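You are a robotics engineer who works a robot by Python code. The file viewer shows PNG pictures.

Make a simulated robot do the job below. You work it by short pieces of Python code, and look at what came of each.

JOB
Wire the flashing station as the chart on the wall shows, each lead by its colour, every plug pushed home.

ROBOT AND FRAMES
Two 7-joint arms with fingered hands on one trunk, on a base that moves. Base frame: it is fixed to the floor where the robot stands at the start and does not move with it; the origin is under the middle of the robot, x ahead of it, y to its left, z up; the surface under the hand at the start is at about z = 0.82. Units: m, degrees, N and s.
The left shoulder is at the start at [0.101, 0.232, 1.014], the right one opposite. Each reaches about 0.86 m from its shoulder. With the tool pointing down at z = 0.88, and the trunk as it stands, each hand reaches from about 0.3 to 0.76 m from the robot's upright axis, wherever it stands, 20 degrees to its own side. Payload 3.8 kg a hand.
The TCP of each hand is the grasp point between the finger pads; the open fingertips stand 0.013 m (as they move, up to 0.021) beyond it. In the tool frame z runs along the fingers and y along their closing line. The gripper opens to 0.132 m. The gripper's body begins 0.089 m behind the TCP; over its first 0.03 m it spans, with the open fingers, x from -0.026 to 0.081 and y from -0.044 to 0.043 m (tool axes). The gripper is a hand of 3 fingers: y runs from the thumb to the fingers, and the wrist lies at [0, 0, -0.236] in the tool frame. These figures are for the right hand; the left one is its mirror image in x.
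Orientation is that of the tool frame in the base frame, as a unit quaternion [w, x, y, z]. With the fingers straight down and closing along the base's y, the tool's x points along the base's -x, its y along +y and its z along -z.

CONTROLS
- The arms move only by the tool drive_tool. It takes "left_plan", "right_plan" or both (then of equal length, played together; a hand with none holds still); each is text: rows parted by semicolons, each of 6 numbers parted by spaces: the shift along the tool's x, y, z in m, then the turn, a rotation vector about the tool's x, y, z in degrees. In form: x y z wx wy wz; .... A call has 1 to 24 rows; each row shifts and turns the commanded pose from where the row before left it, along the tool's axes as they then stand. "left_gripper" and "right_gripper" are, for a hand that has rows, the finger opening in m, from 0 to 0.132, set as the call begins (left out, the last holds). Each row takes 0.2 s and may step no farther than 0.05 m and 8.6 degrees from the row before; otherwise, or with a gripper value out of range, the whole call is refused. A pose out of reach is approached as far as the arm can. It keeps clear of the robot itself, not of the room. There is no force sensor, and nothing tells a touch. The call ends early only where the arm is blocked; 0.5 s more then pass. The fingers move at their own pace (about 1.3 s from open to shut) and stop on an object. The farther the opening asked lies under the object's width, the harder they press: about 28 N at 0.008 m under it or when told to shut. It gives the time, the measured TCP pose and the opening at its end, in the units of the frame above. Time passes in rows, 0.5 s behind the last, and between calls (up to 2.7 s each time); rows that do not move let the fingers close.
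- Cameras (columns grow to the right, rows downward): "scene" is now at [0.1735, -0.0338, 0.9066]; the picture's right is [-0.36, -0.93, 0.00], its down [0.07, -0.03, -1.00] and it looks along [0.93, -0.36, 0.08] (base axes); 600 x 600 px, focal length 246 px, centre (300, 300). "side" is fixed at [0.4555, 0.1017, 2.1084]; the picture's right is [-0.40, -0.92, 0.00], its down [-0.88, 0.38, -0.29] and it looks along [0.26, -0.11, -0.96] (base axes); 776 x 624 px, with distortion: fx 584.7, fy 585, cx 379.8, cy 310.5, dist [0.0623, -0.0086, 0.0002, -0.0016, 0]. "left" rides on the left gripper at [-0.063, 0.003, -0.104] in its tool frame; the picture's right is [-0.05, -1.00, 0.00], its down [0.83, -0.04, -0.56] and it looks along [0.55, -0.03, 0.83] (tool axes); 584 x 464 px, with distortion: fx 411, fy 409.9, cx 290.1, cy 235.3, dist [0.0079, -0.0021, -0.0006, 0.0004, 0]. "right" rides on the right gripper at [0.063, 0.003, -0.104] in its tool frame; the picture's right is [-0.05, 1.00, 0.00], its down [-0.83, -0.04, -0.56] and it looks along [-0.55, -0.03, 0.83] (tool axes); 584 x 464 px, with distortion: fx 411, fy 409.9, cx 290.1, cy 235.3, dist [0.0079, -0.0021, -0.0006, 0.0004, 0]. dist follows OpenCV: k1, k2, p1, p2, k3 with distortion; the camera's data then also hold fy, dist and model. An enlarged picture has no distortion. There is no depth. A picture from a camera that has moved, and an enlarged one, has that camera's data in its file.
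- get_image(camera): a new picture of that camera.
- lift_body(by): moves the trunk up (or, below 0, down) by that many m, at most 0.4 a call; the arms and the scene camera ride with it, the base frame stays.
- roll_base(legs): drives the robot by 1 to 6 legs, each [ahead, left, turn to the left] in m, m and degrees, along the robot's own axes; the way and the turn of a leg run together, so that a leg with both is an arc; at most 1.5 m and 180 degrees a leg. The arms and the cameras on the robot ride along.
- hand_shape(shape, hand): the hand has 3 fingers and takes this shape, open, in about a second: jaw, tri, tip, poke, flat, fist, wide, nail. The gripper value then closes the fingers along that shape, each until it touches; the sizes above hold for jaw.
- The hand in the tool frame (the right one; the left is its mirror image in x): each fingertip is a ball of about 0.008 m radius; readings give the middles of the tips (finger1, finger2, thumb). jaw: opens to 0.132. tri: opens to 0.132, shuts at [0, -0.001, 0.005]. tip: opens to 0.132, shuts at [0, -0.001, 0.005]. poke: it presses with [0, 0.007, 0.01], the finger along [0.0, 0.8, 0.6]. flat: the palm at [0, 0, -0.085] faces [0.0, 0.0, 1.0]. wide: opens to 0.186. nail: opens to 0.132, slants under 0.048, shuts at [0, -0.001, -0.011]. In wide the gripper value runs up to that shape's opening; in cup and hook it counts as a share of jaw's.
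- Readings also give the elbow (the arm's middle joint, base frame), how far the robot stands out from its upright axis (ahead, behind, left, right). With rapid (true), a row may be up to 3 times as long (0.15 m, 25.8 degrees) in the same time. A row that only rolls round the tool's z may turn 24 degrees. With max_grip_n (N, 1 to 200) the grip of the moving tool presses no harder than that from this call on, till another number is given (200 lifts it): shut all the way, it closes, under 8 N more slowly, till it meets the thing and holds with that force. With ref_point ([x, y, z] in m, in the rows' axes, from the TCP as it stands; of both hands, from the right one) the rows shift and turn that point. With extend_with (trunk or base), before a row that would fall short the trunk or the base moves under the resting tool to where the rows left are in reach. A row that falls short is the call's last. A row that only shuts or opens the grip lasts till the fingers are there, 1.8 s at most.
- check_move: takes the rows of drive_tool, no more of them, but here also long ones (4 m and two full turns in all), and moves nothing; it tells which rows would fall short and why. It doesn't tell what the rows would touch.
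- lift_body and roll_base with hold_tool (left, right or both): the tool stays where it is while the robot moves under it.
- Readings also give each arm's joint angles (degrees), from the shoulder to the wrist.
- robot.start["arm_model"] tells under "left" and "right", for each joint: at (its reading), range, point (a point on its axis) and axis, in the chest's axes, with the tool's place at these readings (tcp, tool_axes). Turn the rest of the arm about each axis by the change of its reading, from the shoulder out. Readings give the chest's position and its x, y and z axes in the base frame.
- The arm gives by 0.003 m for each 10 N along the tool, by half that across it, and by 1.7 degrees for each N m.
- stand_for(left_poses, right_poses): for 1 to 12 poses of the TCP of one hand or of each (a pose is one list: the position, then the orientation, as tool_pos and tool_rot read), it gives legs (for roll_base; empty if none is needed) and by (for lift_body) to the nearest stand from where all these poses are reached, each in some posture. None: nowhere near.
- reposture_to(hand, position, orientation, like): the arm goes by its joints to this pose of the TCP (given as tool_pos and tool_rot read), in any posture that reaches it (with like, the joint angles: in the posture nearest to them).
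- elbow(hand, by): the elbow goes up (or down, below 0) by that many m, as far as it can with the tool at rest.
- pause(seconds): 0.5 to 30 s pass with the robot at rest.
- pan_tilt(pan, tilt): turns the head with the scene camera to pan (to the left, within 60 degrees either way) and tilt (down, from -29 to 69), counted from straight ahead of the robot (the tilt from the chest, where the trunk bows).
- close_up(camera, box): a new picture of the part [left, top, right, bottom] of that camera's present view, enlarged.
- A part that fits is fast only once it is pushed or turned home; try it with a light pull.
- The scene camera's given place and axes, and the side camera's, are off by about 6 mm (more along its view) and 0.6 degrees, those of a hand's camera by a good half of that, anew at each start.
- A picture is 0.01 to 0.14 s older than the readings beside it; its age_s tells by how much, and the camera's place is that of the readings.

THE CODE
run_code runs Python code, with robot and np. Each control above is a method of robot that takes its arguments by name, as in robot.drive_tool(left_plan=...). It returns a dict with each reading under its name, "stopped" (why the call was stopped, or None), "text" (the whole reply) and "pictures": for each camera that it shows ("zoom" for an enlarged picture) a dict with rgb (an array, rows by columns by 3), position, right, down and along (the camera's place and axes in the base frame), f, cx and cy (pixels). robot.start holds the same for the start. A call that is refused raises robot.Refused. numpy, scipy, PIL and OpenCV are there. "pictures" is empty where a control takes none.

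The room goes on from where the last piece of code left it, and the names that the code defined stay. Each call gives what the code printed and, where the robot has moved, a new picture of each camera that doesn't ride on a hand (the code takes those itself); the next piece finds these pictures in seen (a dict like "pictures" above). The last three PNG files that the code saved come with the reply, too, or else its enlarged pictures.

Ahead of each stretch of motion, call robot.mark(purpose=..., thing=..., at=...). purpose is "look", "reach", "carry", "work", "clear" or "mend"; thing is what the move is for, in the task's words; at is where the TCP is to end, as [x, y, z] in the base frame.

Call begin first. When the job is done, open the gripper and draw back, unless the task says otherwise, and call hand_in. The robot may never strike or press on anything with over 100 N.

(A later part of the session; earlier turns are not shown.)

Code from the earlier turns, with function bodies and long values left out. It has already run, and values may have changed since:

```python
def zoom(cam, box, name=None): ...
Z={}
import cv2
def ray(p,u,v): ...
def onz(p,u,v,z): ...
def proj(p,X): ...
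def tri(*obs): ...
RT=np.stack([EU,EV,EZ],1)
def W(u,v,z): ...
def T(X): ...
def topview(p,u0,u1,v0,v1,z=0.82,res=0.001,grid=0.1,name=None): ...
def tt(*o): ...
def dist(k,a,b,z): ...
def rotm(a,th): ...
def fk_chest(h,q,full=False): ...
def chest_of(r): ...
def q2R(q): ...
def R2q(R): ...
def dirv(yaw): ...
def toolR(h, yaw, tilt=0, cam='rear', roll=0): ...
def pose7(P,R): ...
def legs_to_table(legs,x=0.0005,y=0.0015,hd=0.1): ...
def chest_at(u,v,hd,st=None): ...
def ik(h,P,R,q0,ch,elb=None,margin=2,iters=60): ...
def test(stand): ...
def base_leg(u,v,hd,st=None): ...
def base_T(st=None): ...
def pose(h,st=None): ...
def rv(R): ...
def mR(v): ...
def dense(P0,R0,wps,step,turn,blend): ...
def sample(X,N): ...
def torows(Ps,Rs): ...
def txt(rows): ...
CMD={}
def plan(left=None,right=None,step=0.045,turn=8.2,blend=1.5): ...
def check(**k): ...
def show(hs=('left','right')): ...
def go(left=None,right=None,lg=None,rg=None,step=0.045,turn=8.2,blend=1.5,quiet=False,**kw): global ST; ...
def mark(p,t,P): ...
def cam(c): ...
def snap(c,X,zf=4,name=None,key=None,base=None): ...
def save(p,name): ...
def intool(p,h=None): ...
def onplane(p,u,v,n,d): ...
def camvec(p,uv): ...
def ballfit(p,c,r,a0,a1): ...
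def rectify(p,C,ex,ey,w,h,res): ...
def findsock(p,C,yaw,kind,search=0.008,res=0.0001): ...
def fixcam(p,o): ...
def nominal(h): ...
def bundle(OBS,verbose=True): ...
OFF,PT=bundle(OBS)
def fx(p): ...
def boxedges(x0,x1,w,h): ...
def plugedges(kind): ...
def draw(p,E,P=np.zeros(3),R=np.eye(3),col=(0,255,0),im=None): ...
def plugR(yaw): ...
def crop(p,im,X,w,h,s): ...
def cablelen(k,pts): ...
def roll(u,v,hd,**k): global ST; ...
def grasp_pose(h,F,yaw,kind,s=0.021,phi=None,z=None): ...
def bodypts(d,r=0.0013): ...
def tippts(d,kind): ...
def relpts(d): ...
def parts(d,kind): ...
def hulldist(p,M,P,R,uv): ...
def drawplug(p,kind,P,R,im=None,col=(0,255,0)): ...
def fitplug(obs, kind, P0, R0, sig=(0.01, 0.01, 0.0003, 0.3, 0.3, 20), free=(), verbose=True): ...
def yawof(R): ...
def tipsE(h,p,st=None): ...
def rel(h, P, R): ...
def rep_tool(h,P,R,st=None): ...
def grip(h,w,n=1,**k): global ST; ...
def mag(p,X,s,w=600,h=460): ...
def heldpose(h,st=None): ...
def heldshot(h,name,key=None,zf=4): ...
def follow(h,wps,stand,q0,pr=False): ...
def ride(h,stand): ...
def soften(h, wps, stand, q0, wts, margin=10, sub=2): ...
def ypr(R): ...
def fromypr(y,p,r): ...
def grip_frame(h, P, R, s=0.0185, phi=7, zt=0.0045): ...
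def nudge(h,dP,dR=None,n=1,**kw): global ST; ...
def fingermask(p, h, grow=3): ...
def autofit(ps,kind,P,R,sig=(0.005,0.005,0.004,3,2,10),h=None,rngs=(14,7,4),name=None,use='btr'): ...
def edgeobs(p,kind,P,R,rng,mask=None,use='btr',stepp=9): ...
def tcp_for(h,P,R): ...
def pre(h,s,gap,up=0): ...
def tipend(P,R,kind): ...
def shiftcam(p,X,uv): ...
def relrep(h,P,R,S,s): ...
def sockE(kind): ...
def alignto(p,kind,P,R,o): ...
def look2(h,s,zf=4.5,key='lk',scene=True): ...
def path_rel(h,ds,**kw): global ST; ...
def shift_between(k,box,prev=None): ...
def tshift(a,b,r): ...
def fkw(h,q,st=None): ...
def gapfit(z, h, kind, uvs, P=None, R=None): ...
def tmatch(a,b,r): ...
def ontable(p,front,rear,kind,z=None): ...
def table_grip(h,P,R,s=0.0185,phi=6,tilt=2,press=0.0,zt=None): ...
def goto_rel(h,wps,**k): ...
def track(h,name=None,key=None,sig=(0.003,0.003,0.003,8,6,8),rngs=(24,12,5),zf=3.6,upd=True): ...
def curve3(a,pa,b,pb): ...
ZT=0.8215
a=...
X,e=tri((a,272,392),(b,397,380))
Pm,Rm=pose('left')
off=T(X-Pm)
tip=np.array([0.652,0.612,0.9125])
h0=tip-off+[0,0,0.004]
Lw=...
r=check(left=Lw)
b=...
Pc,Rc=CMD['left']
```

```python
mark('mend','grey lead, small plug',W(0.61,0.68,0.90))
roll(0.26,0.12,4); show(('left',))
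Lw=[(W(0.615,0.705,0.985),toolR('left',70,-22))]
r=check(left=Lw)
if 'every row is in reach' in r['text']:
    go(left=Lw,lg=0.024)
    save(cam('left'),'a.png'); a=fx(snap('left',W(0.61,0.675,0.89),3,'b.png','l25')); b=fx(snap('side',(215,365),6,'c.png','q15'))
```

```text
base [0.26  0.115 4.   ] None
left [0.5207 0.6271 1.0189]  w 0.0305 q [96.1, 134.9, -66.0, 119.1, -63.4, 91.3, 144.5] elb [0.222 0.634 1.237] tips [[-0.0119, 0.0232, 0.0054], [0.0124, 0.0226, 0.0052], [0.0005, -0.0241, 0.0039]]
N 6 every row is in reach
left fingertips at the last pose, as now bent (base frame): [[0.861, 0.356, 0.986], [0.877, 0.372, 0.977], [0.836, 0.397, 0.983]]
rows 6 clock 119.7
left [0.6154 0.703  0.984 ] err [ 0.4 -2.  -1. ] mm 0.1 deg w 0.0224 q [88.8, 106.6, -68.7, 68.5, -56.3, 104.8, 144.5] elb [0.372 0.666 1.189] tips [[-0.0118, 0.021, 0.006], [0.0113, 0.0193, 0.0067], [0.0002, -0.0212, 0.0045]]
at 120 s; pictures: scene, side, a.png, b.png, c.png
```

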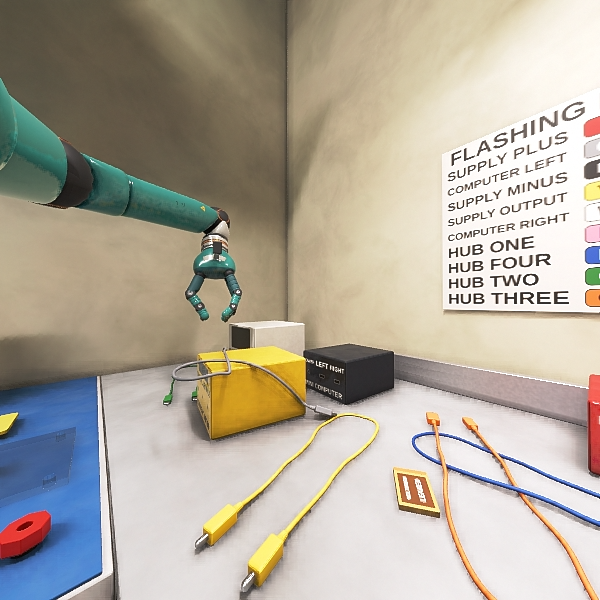

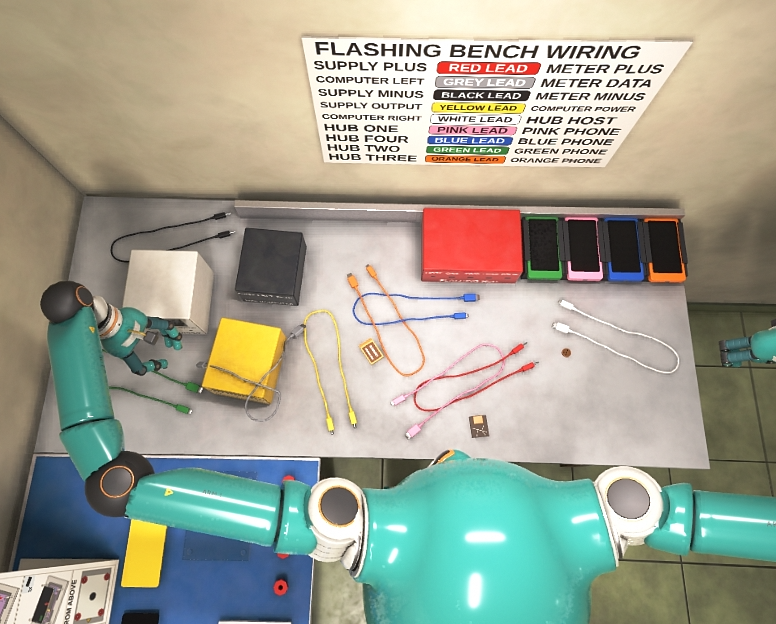

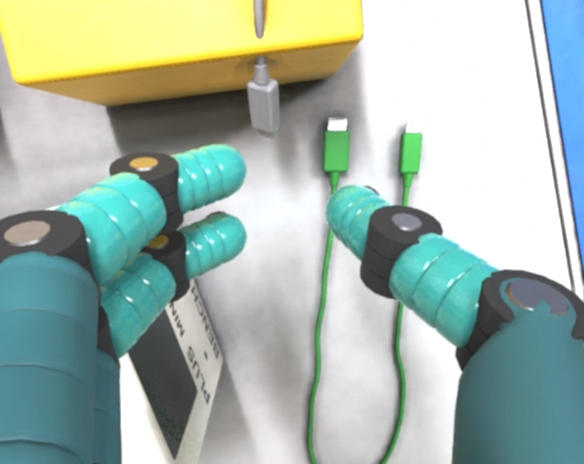

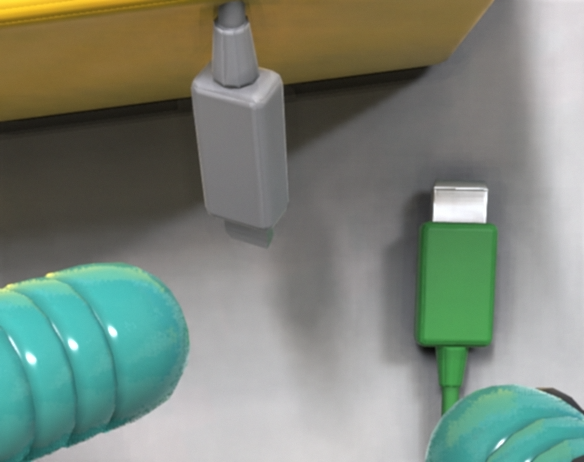

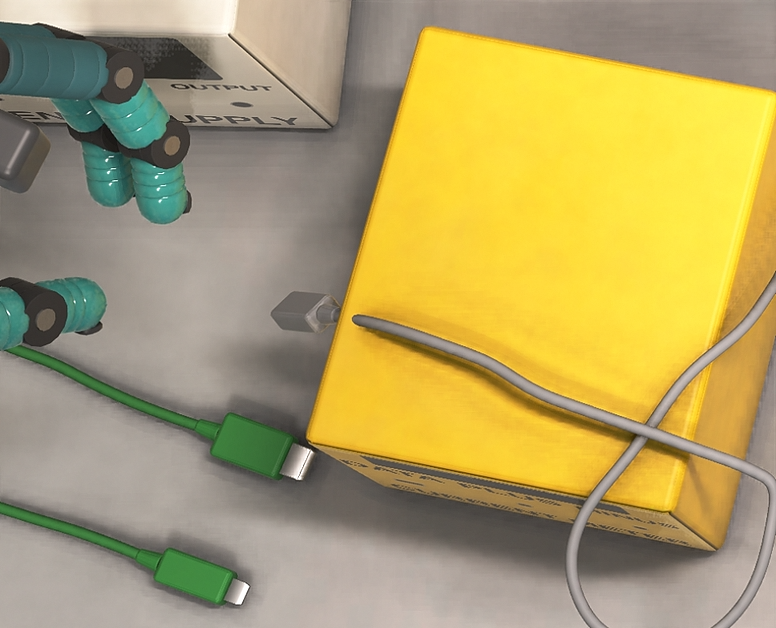

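```python
X,e=tri((a,248,222),(b,281,310)); print(T(X),e)
oa={'b':[(192,90),(198,150),(205,205),(215,217),(270,228),(288,208),(287,150),(283,80),(205,70),(275,69)],'t':[(226,231),(266,248),(272,240),(245,241)],'r':[(214,35),(212,75),(252,35),(258,75)]}
bm=mag(b,(305,312),4,500,400)
P,R,_=fitplug([(a,oa)],'C',X,fromypr(82,45,20),sig=(0.004,0.004,0.004,30,30,20)); print(T(P),ypr(R))
P,R=autofit(a,'C',P,R,sig=(0.004,0.004,0.004,10,10,10),rngs=(6,4),name='a.png'); print(T(P),ypr(R))
save(drawplug(bm,'C',P,R),'b.png')
TG=(P,R)
Pg,Rg=grip_frame('left',P,R,s=0.0165,phi=6); print(T(Pg),T(Rg[:,2]))
def meter_local(X):
    Rm_=plugR(-9.5); return Rm_.T@(X-PT['mplus'])
for n,c in [('rear ball',(-0.012,0.02,0.005)),('rear dist',(-0.0215,0.036,-0.013)),('front ball',(0.012,0.02,0.005)),('thumb',(0,-0.021,0.004)),('thumb mid',(0,-0.05,-0.044)),('finger mid',(0.022,0.047,-0.045)),('cam',(-0.081,0,-0.089)),('wrist',(0,0,-0.236))]:
    X=Pg+Rg@np.array(c); print(n,(meter_local(X)*1000).round(1),T(X).round(3))
print('plug rear',(meter_local(P-0.026*R[:,0])*1000).round(1))
print('wall', (meter_local(onz(b,335,350,0.9115))*1000).round(1), (meter_local(onz(a,150,18,0.9115))*1000).round(1))
check(left=[(Pg-0.04*Rg[:,2],Rg),(Pg,Rg)]);
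```

```text
[0.6141 0.6726 0.8821] [0.001012191310846056, 0.001012191310846082]
fit dx [-1.53 -1.1  -1.46] [ 9.4 -6.  -2. ] sd [1.45 0.6  1.46] [3.5 1.6 0.8] {} res px [-0.9  0.5  0.3  0.3 -0.7  1.8 -0.1 -0.1 -2.1  0.8  0.3  0.5 -0.  -1.4  0.   2.3  0.5 -0.5]
[0.6143 0.6703 0.882 ] [76.3847 40.2177 25.6118]
auto dx [ 0.15 -0.22 -0.2 ] [ 1.6 -0.  -0.2] sd [1.03 0.64 1.19] [3.5 1.2 0.8] n 69 in 60
[0.6144 0.6702 0.8817] [76.1526 40.2619 27.0953]
[0.6137 0.6601 0.8955] [-0.5799 -0.4496 -0.6793]
rear ball [63.9 63.  32.6] [0.623 0.638 0.895]
rear dist [85.2 58.9 46.8] [0.643 0.631 0.909]
front ball [67.5 80.3 16.3] [0.629 0.655 0.878]
thumb [31.2 90.2 36.5] [0.595 0.67  0.899]
thumb mid [ 30.3 128.8  77.2] [0.601 0.709 0.939]
finger mid [116.9 102.6  36. ] [0.682 0.668 0.898]
cam [ 83.4  72.9 148.9] [0.644 0.645 1.011]
wrist [168.6 210.4 193.7] [0.751 0.766 1.056]
plug rear [48.6 73.4 36.4]
wall [34.2 63.7 49.4] [59.8 65.8 49.4]
N 7 left hand would fall short: row 5 (row 5: joint 3, 6 at its end (1 is at the shoulder); short by 0.008 m and 3.0 degrees; another posture of the arm reaches the last pose; with extend_with the robot looks for a place from which the rows are in reach)
left fingertips at the last pose, as now bent (base frame): [[0.832, 0.317, 0.895], [0.845, 0.329, 0.879], [0.821, 0.358, 0.9]]
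at 120 s; pictures: scene, side, a.png, b.png
```

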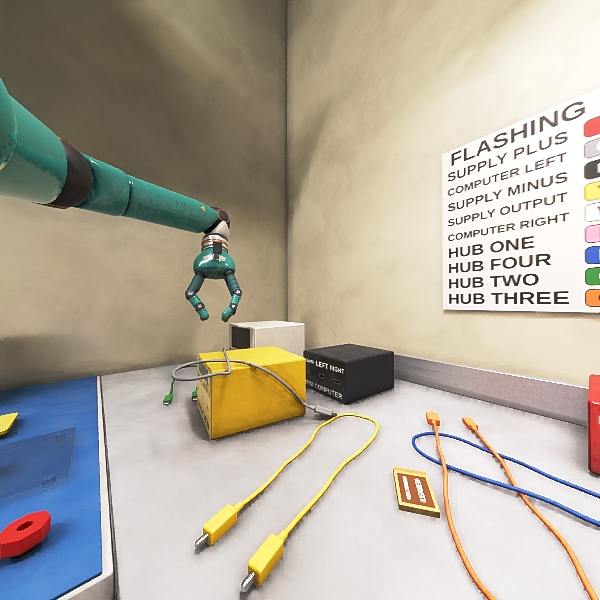

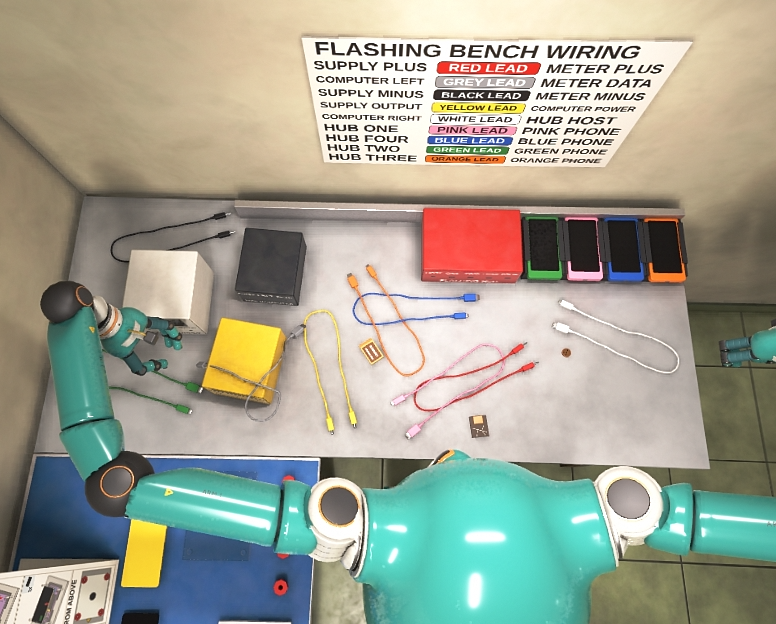

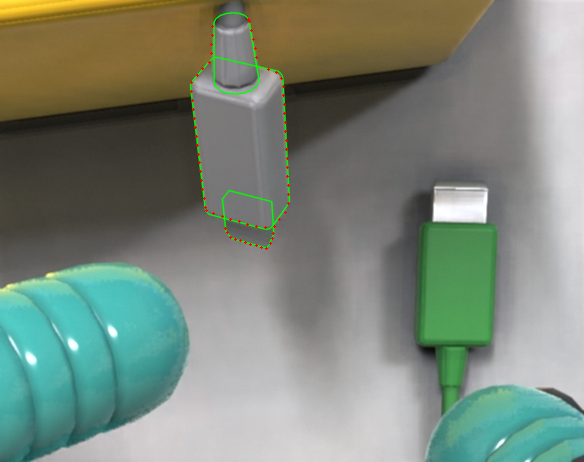

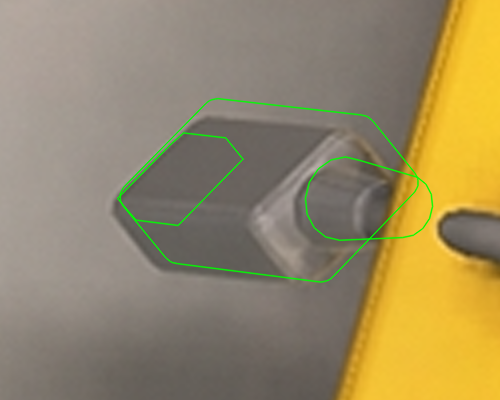

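```python
a=fx(snap('side',(262,400),6,'a.png','q16')); b=fx(snap('scene',(205,378),6,'b.png','q17'))
```

```text
at 120 s; pictures: a.png, b.png
```

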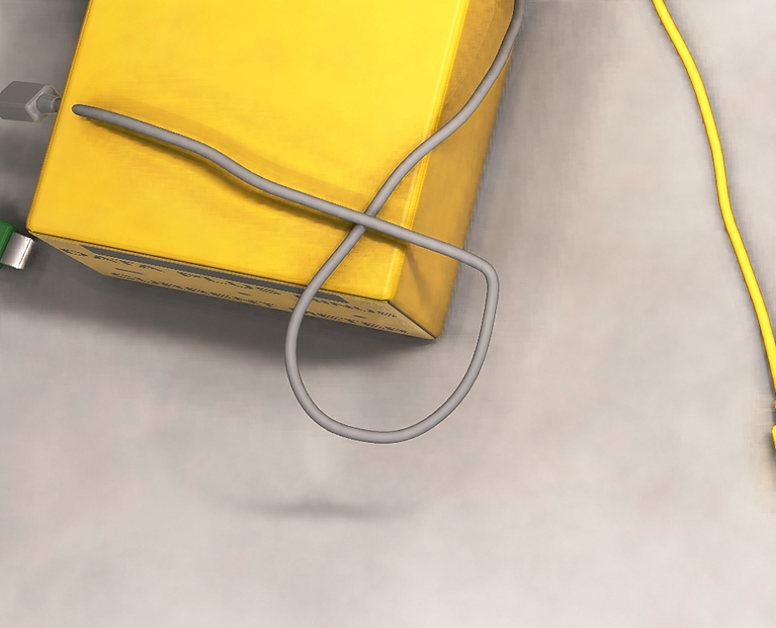

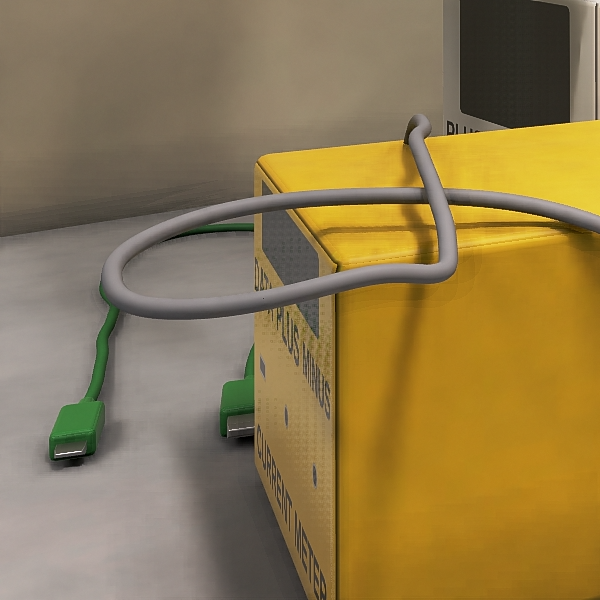

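```python
ps=cam('side'); pc=cam('scene'); pl=cam('left')
topview(ps,0.40,1.05,-0.45,1.02,z=0.825,res=0.0012,name='tv.png')
save(pc,'scene.png'); save(pl,'left.png')
show()
```

```text
left [0.6154 0.703  0.984 ] err [ 0.4 -2.  -1. ] mm 0.1 deg w 0.0224 q [88.8, 106.6, -68.7, 68.5, -56.3, 104.8, 144.5] elb [0.372 0.666 1.189] tips [[-0.0118, 0.021, 0.006], [0.0113, 0.0193, 0.0067], [0.0002, -0.0212, 0.0045]]
right [ 0.6233 -0.3988  1.0007]  w 0.0205 q [98.8, 128.6, -73.6, 108.2, 111.6, -90.5, -80.0] elb [ 0.327 -0.415  1.224] tips [[0.0124, 0.0187, -0.0105], [-0.0115, 0.0176, -0.0116], [-0.0002, -0.0192, -0.0116]]
at 120 s; pictures: tv.png, scene.png, left.png
```

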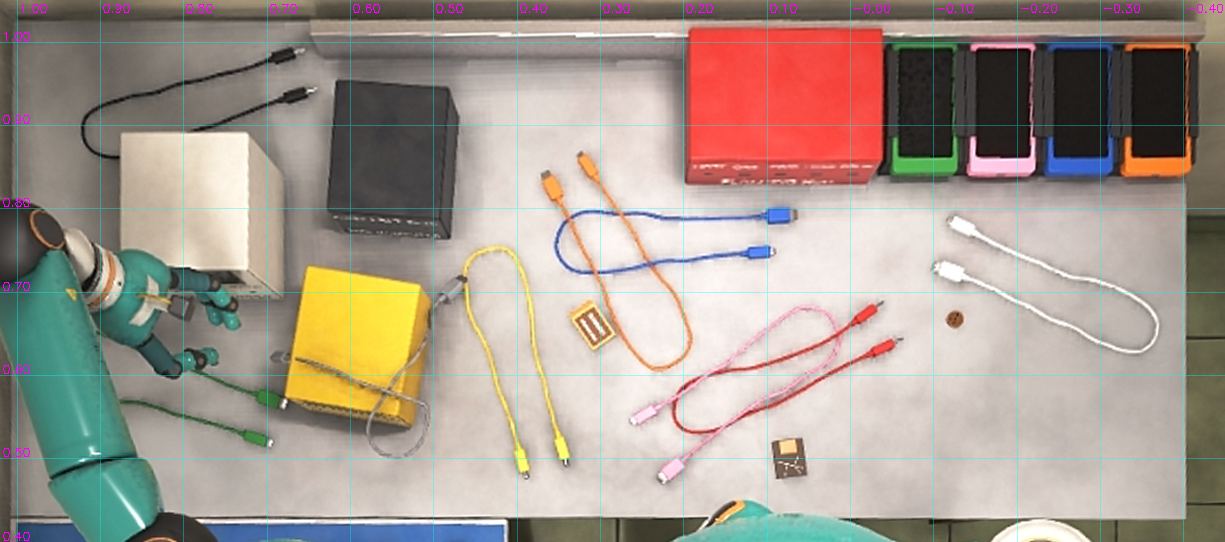

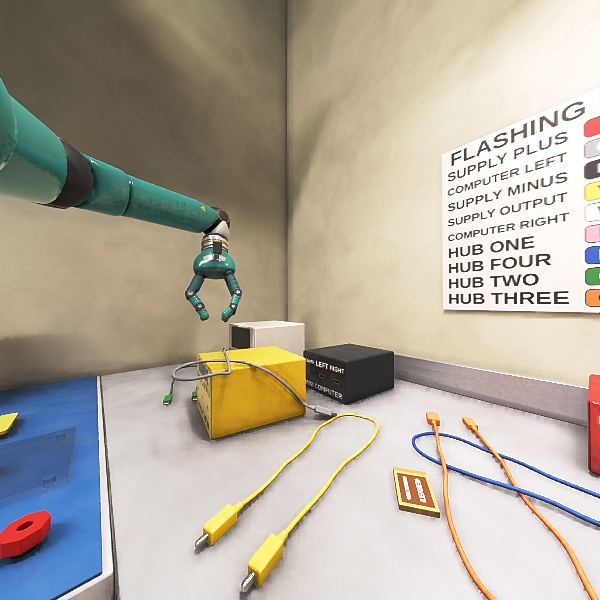

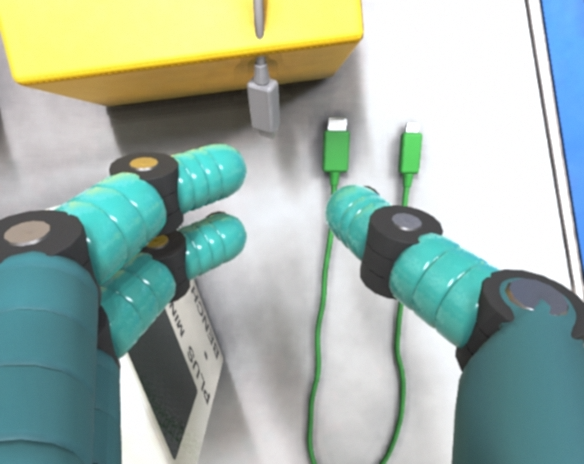

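```python
import linecache
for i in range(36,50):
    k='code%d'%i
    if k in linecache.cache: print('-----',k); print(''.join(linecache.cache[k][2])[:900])
save(Z['rn1'],'a.png')
```

```text
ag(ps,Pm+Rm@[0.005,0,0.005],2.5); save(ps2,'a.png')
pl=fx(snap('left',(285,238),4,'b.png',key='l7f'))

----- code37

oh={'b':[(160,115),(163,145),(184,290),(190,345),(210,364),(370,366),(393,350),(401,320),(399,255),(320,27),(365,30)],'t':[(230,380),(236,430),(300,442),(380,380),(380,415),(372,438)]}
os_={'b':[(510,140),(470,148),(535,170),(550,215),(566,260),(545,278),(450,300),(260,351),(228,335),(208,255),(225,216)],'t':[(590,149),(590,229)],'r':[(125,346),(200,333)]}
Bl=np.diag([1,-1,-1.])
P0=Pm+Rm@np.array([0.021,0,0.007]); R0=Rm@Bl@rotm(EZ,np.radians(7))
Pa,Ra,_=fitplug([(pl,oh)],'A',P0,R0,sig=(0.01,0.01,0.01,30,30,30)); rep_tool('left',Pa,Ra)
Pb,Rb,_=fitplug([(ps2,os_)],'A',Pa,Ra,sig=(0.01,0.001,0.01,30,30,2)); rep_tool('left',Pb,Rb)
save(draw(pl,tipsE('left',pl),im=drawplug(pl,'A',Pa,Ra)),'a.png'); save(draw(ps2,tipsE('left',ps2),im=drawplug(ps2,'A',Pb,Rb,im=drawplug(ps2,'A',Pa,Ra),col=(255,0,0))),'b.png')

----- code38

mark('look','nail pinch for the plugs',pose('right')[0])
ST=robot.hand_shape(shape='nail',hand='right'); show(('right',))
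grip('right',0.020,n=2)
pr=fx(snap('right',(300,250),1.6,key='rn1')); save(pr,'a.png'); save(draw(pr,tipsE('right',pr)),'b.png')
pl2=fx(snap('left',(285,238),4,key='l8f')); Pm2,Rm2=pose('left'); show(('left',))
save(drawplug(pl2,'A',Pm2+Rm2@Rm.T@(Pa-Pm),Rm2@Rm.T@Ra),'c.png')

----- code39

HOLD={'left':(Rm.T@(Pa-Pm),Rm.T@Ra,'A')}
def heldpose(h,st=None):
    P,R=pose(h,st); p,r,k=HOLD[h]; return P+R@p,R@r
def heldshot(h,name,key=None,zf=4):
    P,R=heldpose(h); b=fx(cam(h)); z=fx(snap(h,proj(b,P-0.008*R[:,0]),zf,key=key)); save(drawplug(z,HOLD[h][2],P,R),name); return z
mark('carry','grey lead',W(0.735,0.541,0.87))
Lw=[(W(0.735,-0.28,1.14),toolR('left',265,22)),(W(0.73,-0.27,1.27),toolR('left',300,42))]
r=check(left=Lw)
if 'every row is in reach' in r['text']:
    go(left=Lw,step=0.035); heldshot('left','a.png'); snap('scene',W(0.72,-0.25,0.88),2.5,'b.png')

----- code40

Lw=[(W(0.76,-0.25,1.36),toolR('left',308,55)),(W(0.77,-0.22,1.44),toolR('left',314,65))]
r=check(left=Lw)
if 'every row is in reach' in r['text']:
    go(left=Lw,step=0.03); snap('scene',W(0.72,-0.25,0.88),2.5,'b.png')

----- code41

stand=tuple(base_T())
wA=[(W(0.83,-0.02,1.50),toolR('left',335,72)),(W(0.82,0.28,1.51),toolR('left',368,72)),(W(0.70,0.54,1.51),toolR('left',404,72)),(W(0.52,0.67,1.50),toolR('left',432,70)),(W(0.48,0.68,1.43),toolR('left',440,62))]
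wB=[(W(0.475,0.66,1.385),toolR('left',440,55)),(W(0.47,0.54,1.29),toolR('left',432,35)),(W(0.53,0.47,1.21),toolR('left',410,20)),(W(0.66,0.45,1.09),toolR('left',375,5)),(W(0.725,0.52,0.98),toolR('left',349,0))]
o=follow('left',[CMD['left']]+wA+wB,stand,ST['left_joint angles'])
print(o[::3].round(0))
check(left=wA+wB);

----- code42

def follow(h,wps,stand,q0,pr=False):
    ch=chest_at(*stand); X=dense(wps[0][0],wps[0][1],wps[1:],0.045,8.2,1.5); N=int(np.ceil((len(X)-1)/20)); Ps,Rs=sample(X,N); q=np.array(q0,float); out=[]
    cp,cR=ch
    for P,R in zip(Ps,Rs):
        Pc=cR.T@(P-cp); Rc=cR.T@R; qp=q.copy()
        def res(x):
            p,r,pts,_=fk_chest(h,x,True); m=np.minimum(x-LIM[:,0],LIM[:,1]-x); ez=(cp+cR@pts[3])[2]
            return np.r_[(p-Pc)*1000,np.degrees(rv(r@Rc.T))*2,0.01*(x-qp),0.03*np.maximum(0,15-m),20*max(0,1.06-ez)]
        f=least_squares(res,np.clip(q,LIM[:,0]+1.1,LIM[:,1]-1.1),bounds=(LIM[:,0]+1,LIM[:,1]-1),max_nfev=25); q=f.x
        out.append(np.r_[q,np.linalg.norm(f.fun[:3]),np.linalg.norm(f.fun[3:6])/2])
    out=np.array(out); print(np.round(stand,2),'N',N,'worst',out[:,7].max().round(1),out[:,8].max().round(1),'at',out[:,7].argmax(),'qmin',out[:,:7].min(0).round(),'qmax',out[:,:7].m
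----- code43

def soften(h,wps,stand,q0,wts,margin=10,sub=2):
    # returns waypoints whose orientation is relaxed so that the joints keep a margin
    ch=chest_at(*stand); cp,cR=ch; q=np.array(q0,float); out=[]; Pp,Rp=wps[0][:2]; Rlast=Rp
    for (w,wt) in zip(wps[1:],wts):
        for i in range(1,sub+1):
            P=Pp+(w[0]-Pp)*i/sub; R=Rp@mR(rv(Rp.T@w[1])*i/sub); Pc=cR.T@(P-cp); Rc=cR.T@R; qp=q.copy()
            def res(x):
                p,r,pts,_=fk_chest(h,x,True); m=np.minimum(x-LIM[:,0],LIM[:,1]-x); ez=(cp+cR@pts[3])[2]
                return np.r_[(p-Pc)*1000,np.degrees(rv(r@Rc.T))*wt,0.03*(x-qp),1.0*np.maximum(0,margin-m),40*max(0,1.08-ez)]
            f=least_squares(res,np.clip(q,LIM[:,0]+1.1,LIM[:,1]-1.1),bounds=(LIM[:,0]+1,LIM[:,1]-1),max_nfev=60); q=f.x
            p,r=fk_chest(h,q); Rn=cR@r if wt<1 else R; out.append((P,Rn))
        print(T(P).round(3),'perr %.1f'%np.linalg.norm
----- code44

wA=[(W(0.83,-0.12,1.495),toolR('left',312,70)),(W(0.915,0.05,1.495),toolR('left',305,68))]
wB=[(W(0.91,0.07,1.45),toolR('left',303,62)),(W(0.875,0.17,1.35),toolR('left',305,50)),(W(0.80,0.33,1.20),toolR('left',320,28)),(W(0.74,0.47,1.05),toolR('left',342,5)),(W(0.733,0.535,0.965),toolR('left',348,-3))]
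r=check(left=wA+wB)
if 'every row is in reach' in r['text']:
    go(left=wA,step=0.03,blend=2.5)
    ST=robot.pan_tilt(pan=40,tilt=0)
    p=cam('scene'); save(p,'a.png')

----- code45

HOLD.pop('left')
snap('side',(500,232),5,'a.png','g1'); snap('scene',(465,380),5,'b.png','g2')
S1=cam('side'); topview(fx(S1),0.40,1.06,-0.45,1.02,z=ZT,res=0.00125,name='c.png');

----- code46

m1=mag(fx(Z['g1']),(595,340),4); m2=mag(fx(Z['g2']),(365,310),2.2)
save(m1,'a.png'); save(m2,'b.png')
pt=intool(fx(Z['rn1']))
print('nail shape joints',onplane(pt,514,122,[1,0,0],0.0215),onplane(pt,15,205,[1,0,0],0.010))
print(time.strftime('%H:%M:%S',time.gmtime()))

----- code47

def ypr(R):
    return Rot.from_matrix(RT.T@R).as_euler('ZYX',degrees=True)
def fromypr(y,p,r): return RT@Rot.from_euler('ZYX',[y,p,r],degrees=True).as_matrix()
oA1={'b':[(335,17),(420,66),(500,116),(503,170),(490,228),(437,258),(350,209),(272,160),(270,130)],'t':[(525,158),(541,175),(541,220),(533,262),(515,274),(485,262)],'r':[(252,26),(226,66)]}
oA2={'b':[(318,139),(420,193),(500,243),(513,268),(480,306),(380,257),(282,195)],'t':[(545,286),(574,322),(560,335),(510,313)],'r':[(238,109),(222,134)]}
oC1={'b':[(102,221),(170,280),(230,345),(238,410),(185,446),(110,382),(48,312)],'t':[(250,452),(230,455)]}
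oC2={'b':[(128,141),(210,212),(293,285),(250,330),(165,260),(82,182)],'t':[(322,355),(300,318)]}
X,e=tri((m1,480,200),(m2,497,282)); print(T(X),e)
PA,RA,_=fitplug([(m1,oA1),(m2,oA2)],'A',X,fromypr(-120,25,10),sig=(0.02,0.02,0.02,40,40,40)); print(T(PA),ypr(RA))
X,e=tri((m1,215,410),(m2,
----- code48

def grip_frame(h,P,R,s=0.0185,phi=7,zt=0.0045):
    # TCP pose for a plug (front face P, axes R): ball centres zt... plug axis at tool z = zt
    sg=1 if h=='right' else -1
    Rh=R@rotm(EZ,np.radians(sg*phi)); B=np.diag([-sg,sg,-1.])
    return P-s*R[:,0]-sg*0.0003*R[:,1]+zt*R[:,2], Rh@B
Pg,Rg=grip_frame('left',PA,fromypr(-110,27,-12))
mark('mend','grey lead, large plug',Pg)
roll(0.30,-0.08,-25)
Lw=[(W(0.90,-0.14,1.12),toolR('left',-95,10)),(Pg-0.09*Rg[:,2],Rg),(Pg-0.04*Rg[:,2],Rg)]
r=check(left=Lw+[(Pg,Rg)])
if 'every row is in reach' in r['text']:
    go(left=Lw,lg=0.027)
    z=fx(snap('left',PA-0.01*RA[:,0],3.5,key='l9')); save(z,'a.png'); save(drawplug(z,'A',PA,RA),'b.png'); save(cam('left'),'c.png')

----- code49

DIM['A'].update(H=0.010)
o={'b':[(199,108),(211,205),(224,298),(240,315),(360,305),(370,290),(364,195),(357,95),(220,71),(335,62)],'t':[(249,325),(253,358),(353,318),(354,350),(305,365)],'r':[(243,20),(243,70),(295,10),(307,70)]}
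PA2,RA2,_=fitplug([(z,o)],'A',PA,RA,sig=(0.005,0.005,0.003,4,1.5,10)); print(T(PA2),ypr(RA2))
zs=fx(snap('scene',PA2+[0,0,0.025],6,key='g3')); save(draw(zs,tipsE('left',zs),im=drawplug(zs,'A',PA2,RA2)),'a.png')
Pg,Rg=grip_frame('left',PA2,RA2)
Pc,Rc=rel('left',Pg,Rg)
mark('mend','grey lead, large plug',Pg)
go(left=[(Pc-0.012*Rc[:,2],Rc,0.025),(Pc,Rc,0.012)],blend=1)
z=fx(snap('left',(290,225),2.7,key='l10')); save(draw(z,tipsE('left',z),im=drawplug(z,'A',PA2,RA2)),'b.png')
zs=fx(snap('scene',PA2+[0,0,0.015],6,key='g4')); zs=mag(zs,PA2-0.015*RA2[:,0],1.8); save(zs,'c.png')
at 120 s; pictures: a.png
```

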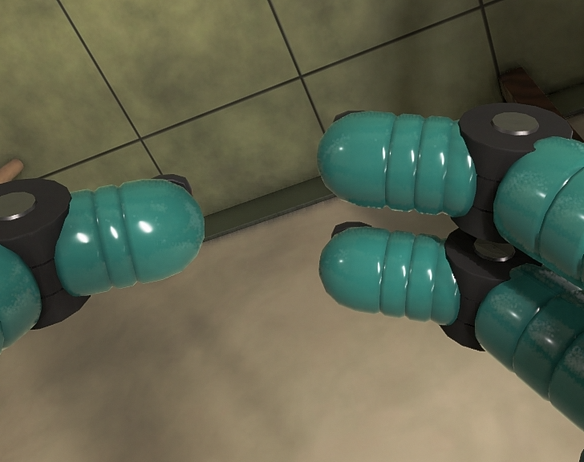

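```python
P,R=pose('right'); print(T(P), (RT.T@R).round(2), T(pc['position']))
mark('look','white lead',P)
ST=robot.pan_tilt(pan=-42,tilt=0)
z=fx(snap('scene',P-0.012*R[:,2],6,key='n1')); save(z,'a.png'); save(mag(z,P-0.012*R[:,2],3.5),'b.png')
```

```text
[ 0.6233 -0.3988  1.0007] [[-1.    0.03  0.  ]
 [ 0.03  1.   -0.  ]
 [-0.   -0.   -1.  ]] [0.4211 0.1962 1.0077]
at 122 s; pictures: scene, side, a.png, b.png
```

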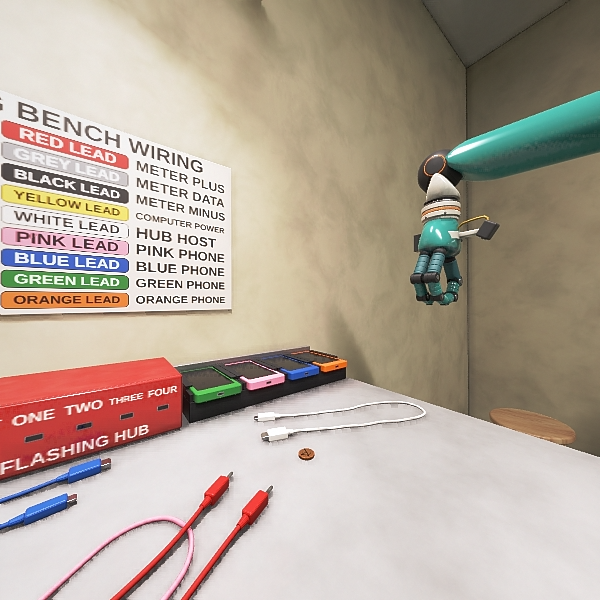

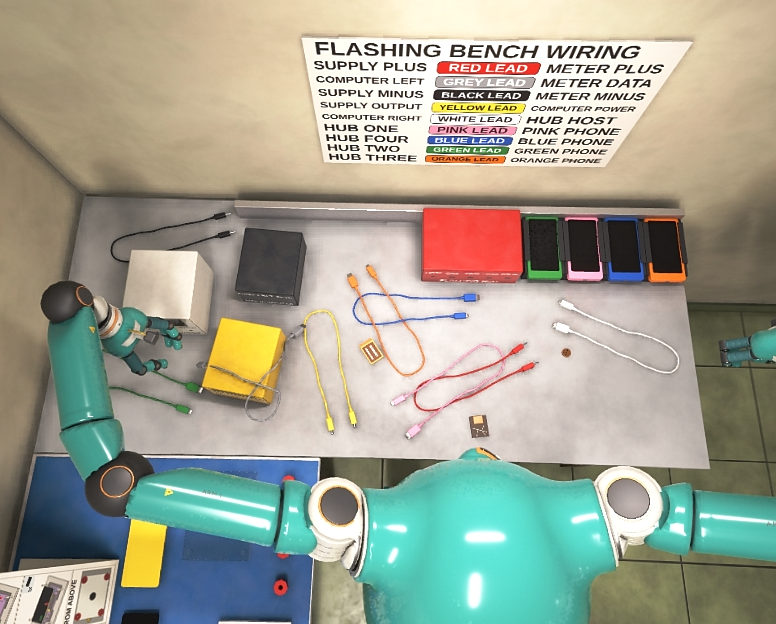

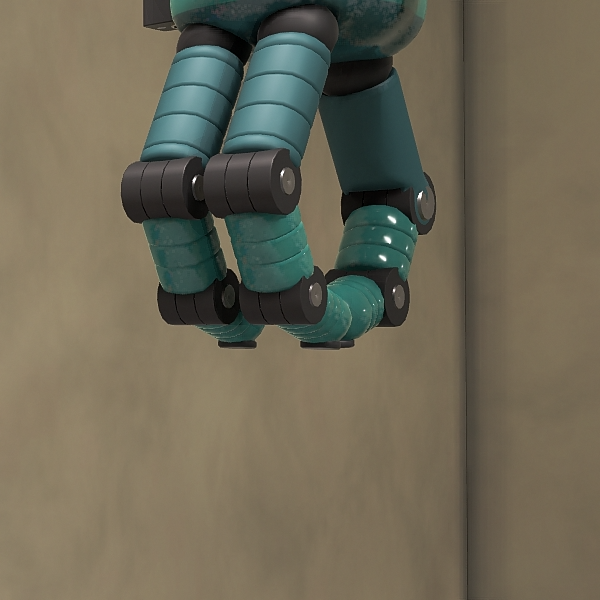

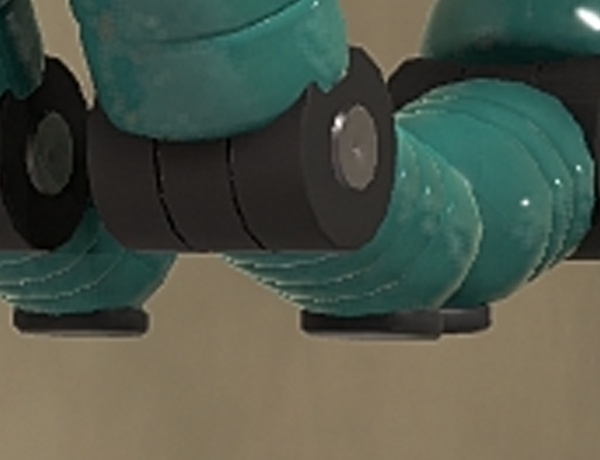

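```python
zr=fx(snap('right',(200,215),6,key='rn2')); zr2=fx(snap('right',(325,215),6,key='rn3'))
print(proj(fx(cam('right')),pose('right')[0]))
save(np.hstack([zr['rgb'],zr2['rgb']]),'a.png')
a=fx(snap('side',(570,320),6,'b.png','w1')); b=fx(snap('scene',(285,432),6,'c.png','w2'))
```

```text
[282.4065 221.851 ]
at 122 s; pictures: a.png, b.png, c.png
```

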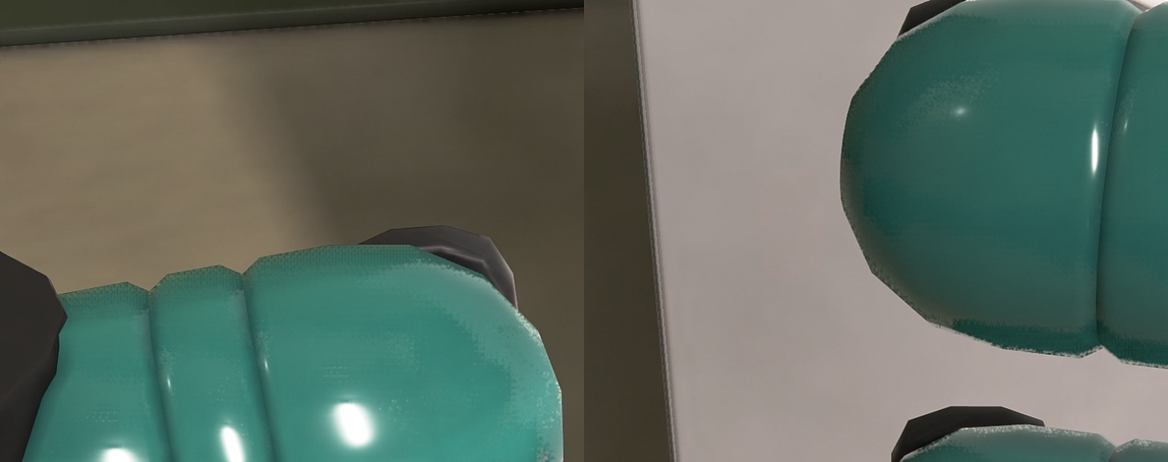

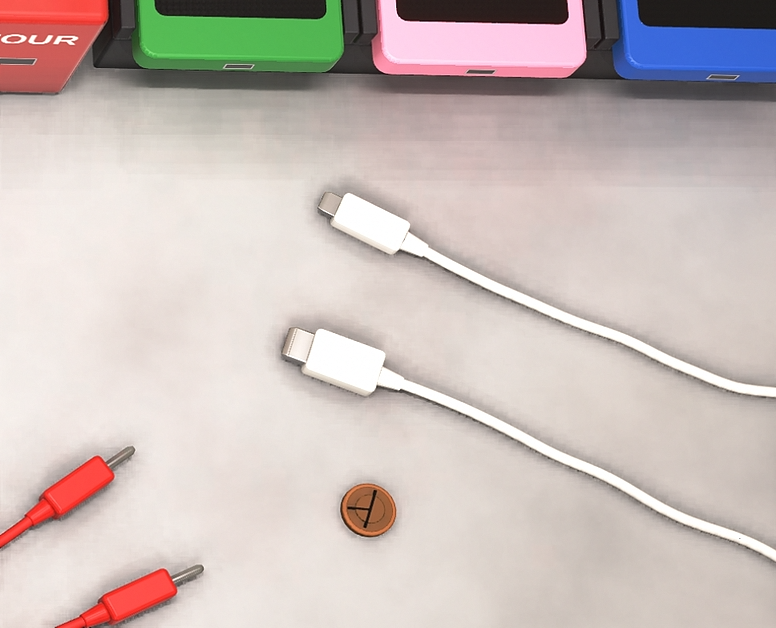

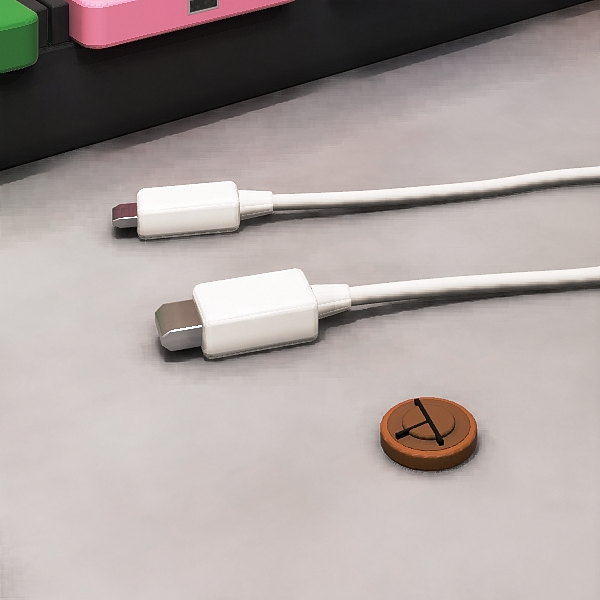

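```python
tips=np.array(ST['right_fingertips']); print(tips)
def circ(pts):
    A=np.c_[2*pts[:,0],2*pts[:,1],np.ones(len(pts))]; s=np.linalg.lstsq(A,(pts[:,:2]**2).sum(1),rcond=None)[0]; return s[:2],np.sqrt(s[2]+s[0]**2+s[1]**2)
for p,pts,i,dz in [(zr,[(360,243),(400,228),(450,225),(488,238),(513,275),(517,305)],2,0.0105),(zr2,[(309,458),(321,425),(366,407),(416,408),(458,424)],1,0.0095)]:
    pt=intool(p); X=np.array([onplane(pt,u,v,[0,0,1],tips[i,2]+dz) for u,v in pts]); c,r=circ(X); print(((c-tips[i,:2])*1000).round(1),round(r*1000,1),((X[:,:2]-tips[i,:2])*1000).round(1).tolist())
# ball fronts for reference
for p,uv,i in [(zr,(563,420),2),(zr2,(257,165),0)]:
    print('ball front',((onplane(intool(p),*uv,[0,0,1],tips[i,2])-tips[i])*1000).round(1))
pt=intool(fx(Z['rn1'])); print('distal joints',onplane(pt,514,122,[1,0,0],0.0215),onplane(pt,15,205,[1,0,0],0.010))
pn=intool(fx(Z['n1']),'right')
for n,uv,x in [('f dist',(316,295),0.0215),('f mid',(287,181),0.0225),('t dist',(399,296),0.010),('t mid',(427,203),0.011)]: print(n,(onplane(pn,*uv,[1,0,0],x)*1000).round(1))
Pw,Rw=ontable(a,(339,208),(404,238),'C'); Pw,Rw=autofit([a,b],'C',Pw,Rw,sig=(0.003,0.003,0.002,0.5,0.5,4),rngs=(10,6,4),name='a.png'); print(T(Pw),ypr(Rw))
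Pa_,Ra_=ontable(a,(311,350),(381,374),'A'); Pa_,Ra_=autofit([a,b],'A',Pa_,Ra_,sig=(0.003,0.003,0.002,0.5,0.5,4),rngs=(10,6,4),name='b.png'); print(T(Pa_),ypr(Ra_))
print('stand foot',T(onz(b,200,105,ZT)),T(onz(b,450,42,ZT)))
```

```text
[[ 0.0124  0.0187 -0.0105]
 [-0.0115  0.0176 -0.0116]
 [-0.0002 -0.0192 -0.0116]]
[0.4 1.2] 4.4 [[3.7, -2.0], [4.5, 0.1], [4.5, 2.7], [3.7, 4.5], [1.4, 5.5], [-0.4, 5.5]]
[-0.6  0.4] 4.5 [[0.4, -3.8], [2.5, -3.2], [3.6, -0.8], [3.4, 1.8], [2.2, 4.0]]
ball front [-0.4  8.8  0. ]
ball front [-0.7 -7.9  0. ]
distal joints [ 0.0215  0.0388 -0.0199] [ 0.01   -0.0397 -0.0187]
f dist [ 21.5  38.6 -18.2]
f mid [ 22.5  56.8 -47.8]
t dist [ 10.  -42.9 -18.8]
t mid [ 11.  -61.2 -48.1]
auto dx [ 0.13 -1.85 -0.6 ] [-0.1 -0.1 -1.2] sd [0.27 0.47 0.26] [0.5 0.4 1.1] n 76 in 64
[ 0.785  -0.1243  0.8254] [63.1078 -0.1316 -0.0639]
auto dx [-0.31 -1.81 -0.83] [-0.1 -0.1 -1.2] sd [0.2  0.38 0.24] [0.5 0.4 0.8] n 97 in 74
[ 0.7287 -0.1099  0.8257] [69.8106 -0.1372 -0.1078]
stand foot [ 0.8476 -0.18    0.8215] [ 0.8409 -0.2804  0.8215]
at 122 s; pictures: a.png, b.png
```

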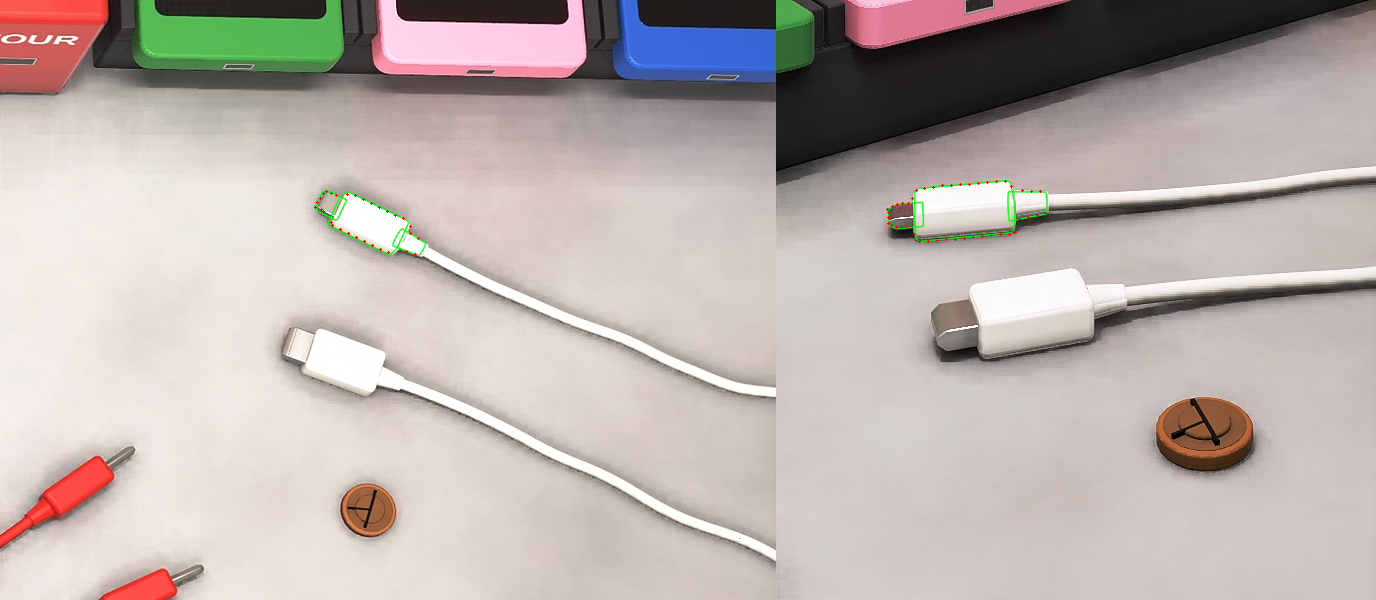

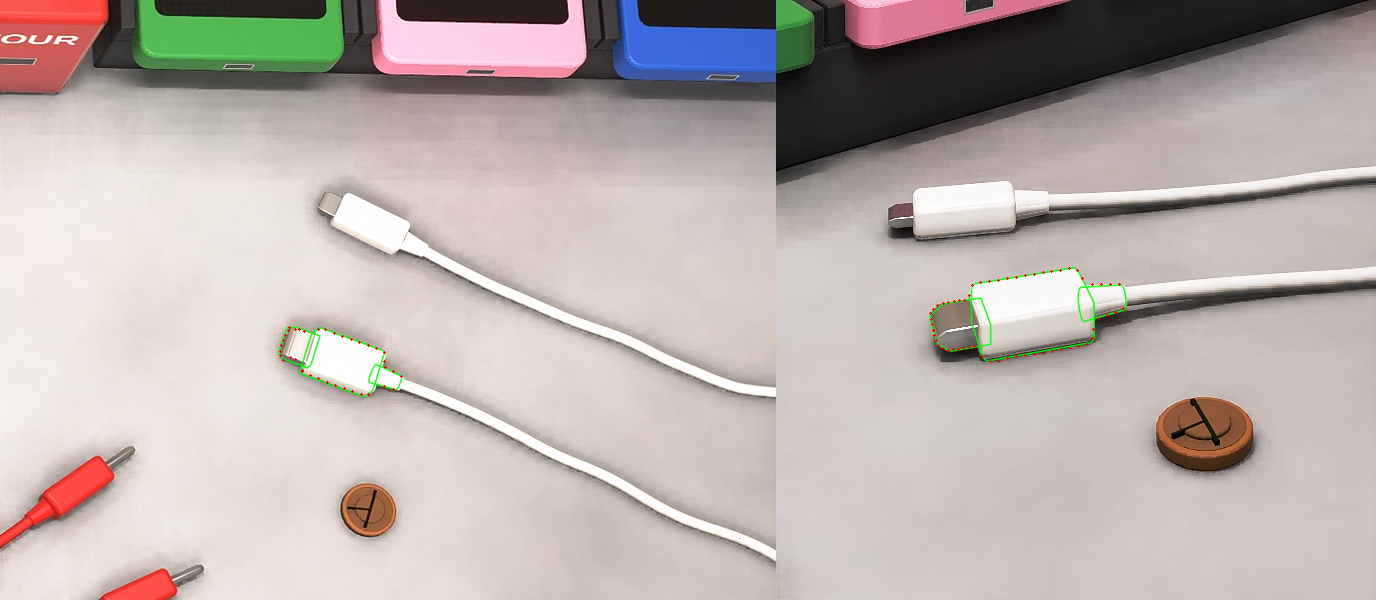

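```python
for k,p in Z.items():
    if p.get('cam')=='left' and 'st' in p: print(k,p['st']['clock'],p['st'].get('left_opening',None) or [v for kk,v in p['st'].items() if 'left' in kk and ('open' in kk or 'grip' in kk)], round(p['f']))
print(list(ST.keys()))
def toolview(p,c=(0.0,0,0.005),w=300,h=330,f=1100):
    p=fx(p); P,R=pose(p['cam'],p['st']); m=mag(p,P+R@np.array(c),f/p['f'],w,h); im=np.ascontiguousarray(m['rgb']).copy(); cv2.putText(im,'%.1f'%p['st']['clock'],(5,20),0,0.6,(255,0,0),2); return im
ks=[k for k,p in Z.items() if p.get('cam')=='left' and 'st' in p and k[0]=='l']
ims=[toolview(Z[k]) for k in ks]
for im,k in zip(ims,ks): cv2.putText(im,k,(5,45),0,0.6,(255,0,0),2)
while len(ims)%5: ims.append(np.zeros_like(ims[0]))
rows=[np.hstack(ims[i:i+5]) for i in range(0,len(ims),5)]
save(np.vstack(rows[:3]),'a.png'); save(np.vstack(rows[3:]),'b.png')
```

```text
l1 14.2 [0.0304] 411
l1f 14.2 [0.0304] 1021
l2 22.6 [0.0304] 411
l2p 22.6 [0.0304] 1635
l2f 22.6 [0.0304] 1021
l3f 23.6 [0.0307] 1103
l4f 24.3 [0.0192] 1103
l5f 25.4 [0.0111] 1103
l6f 29.1 [0.0096] 1103
l7f 29.1 [0.0096] 1633
l8f 32.8 [0.0096] 1633
l9 53.2 [0.0282] 1430
l10 54.4 [0.0282] 1103
l11 55.0 [0.0283] 1103
l11b 55.0 [0.0283] 1103
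l12 57.3 [0.0105] 1471
l13 63.1 [0.0095] 1471
l14 65.8 [0.0095] 1306
lk 70.0 [0.0089] 1838
l15 75.8 [0.0239] 1227
l16 77.4 [0.024] 1103
l17 79.6 [0.0091] 1469
l18 80.7 [0.0048] 1469
l19 82.9 [0.0252] 1103
l20 85.9 [0.0097] 1470
l21 86.9 [0.0097] 1469
l22 99.2 [0.0181] 899
l23 101.2 [0.0] 1021
l24 110.0 [0.0] 1229
l25 119.7 [0.0224] 1227
['stopped', 'text', 'clock', 'left_tool_pos', 'left_tool_rot', 'left_gripper_width', 'left_shape', 'left_fingertips', 'left_joint angles', 'left_elbow', 'right_tool_pos', 'right_tool_rot', 'right_gripper_width', 'right_shape', 'right_fingertips', 'right_joint angles', 'right_elbow', 'trunk travel left (down, up)', 'robot x, y, heading', 'stands out', 'chest position', 'chest axes', 'head pan, tilt', 'pictures']
at 122 s; pictures: a.png, b.png
```

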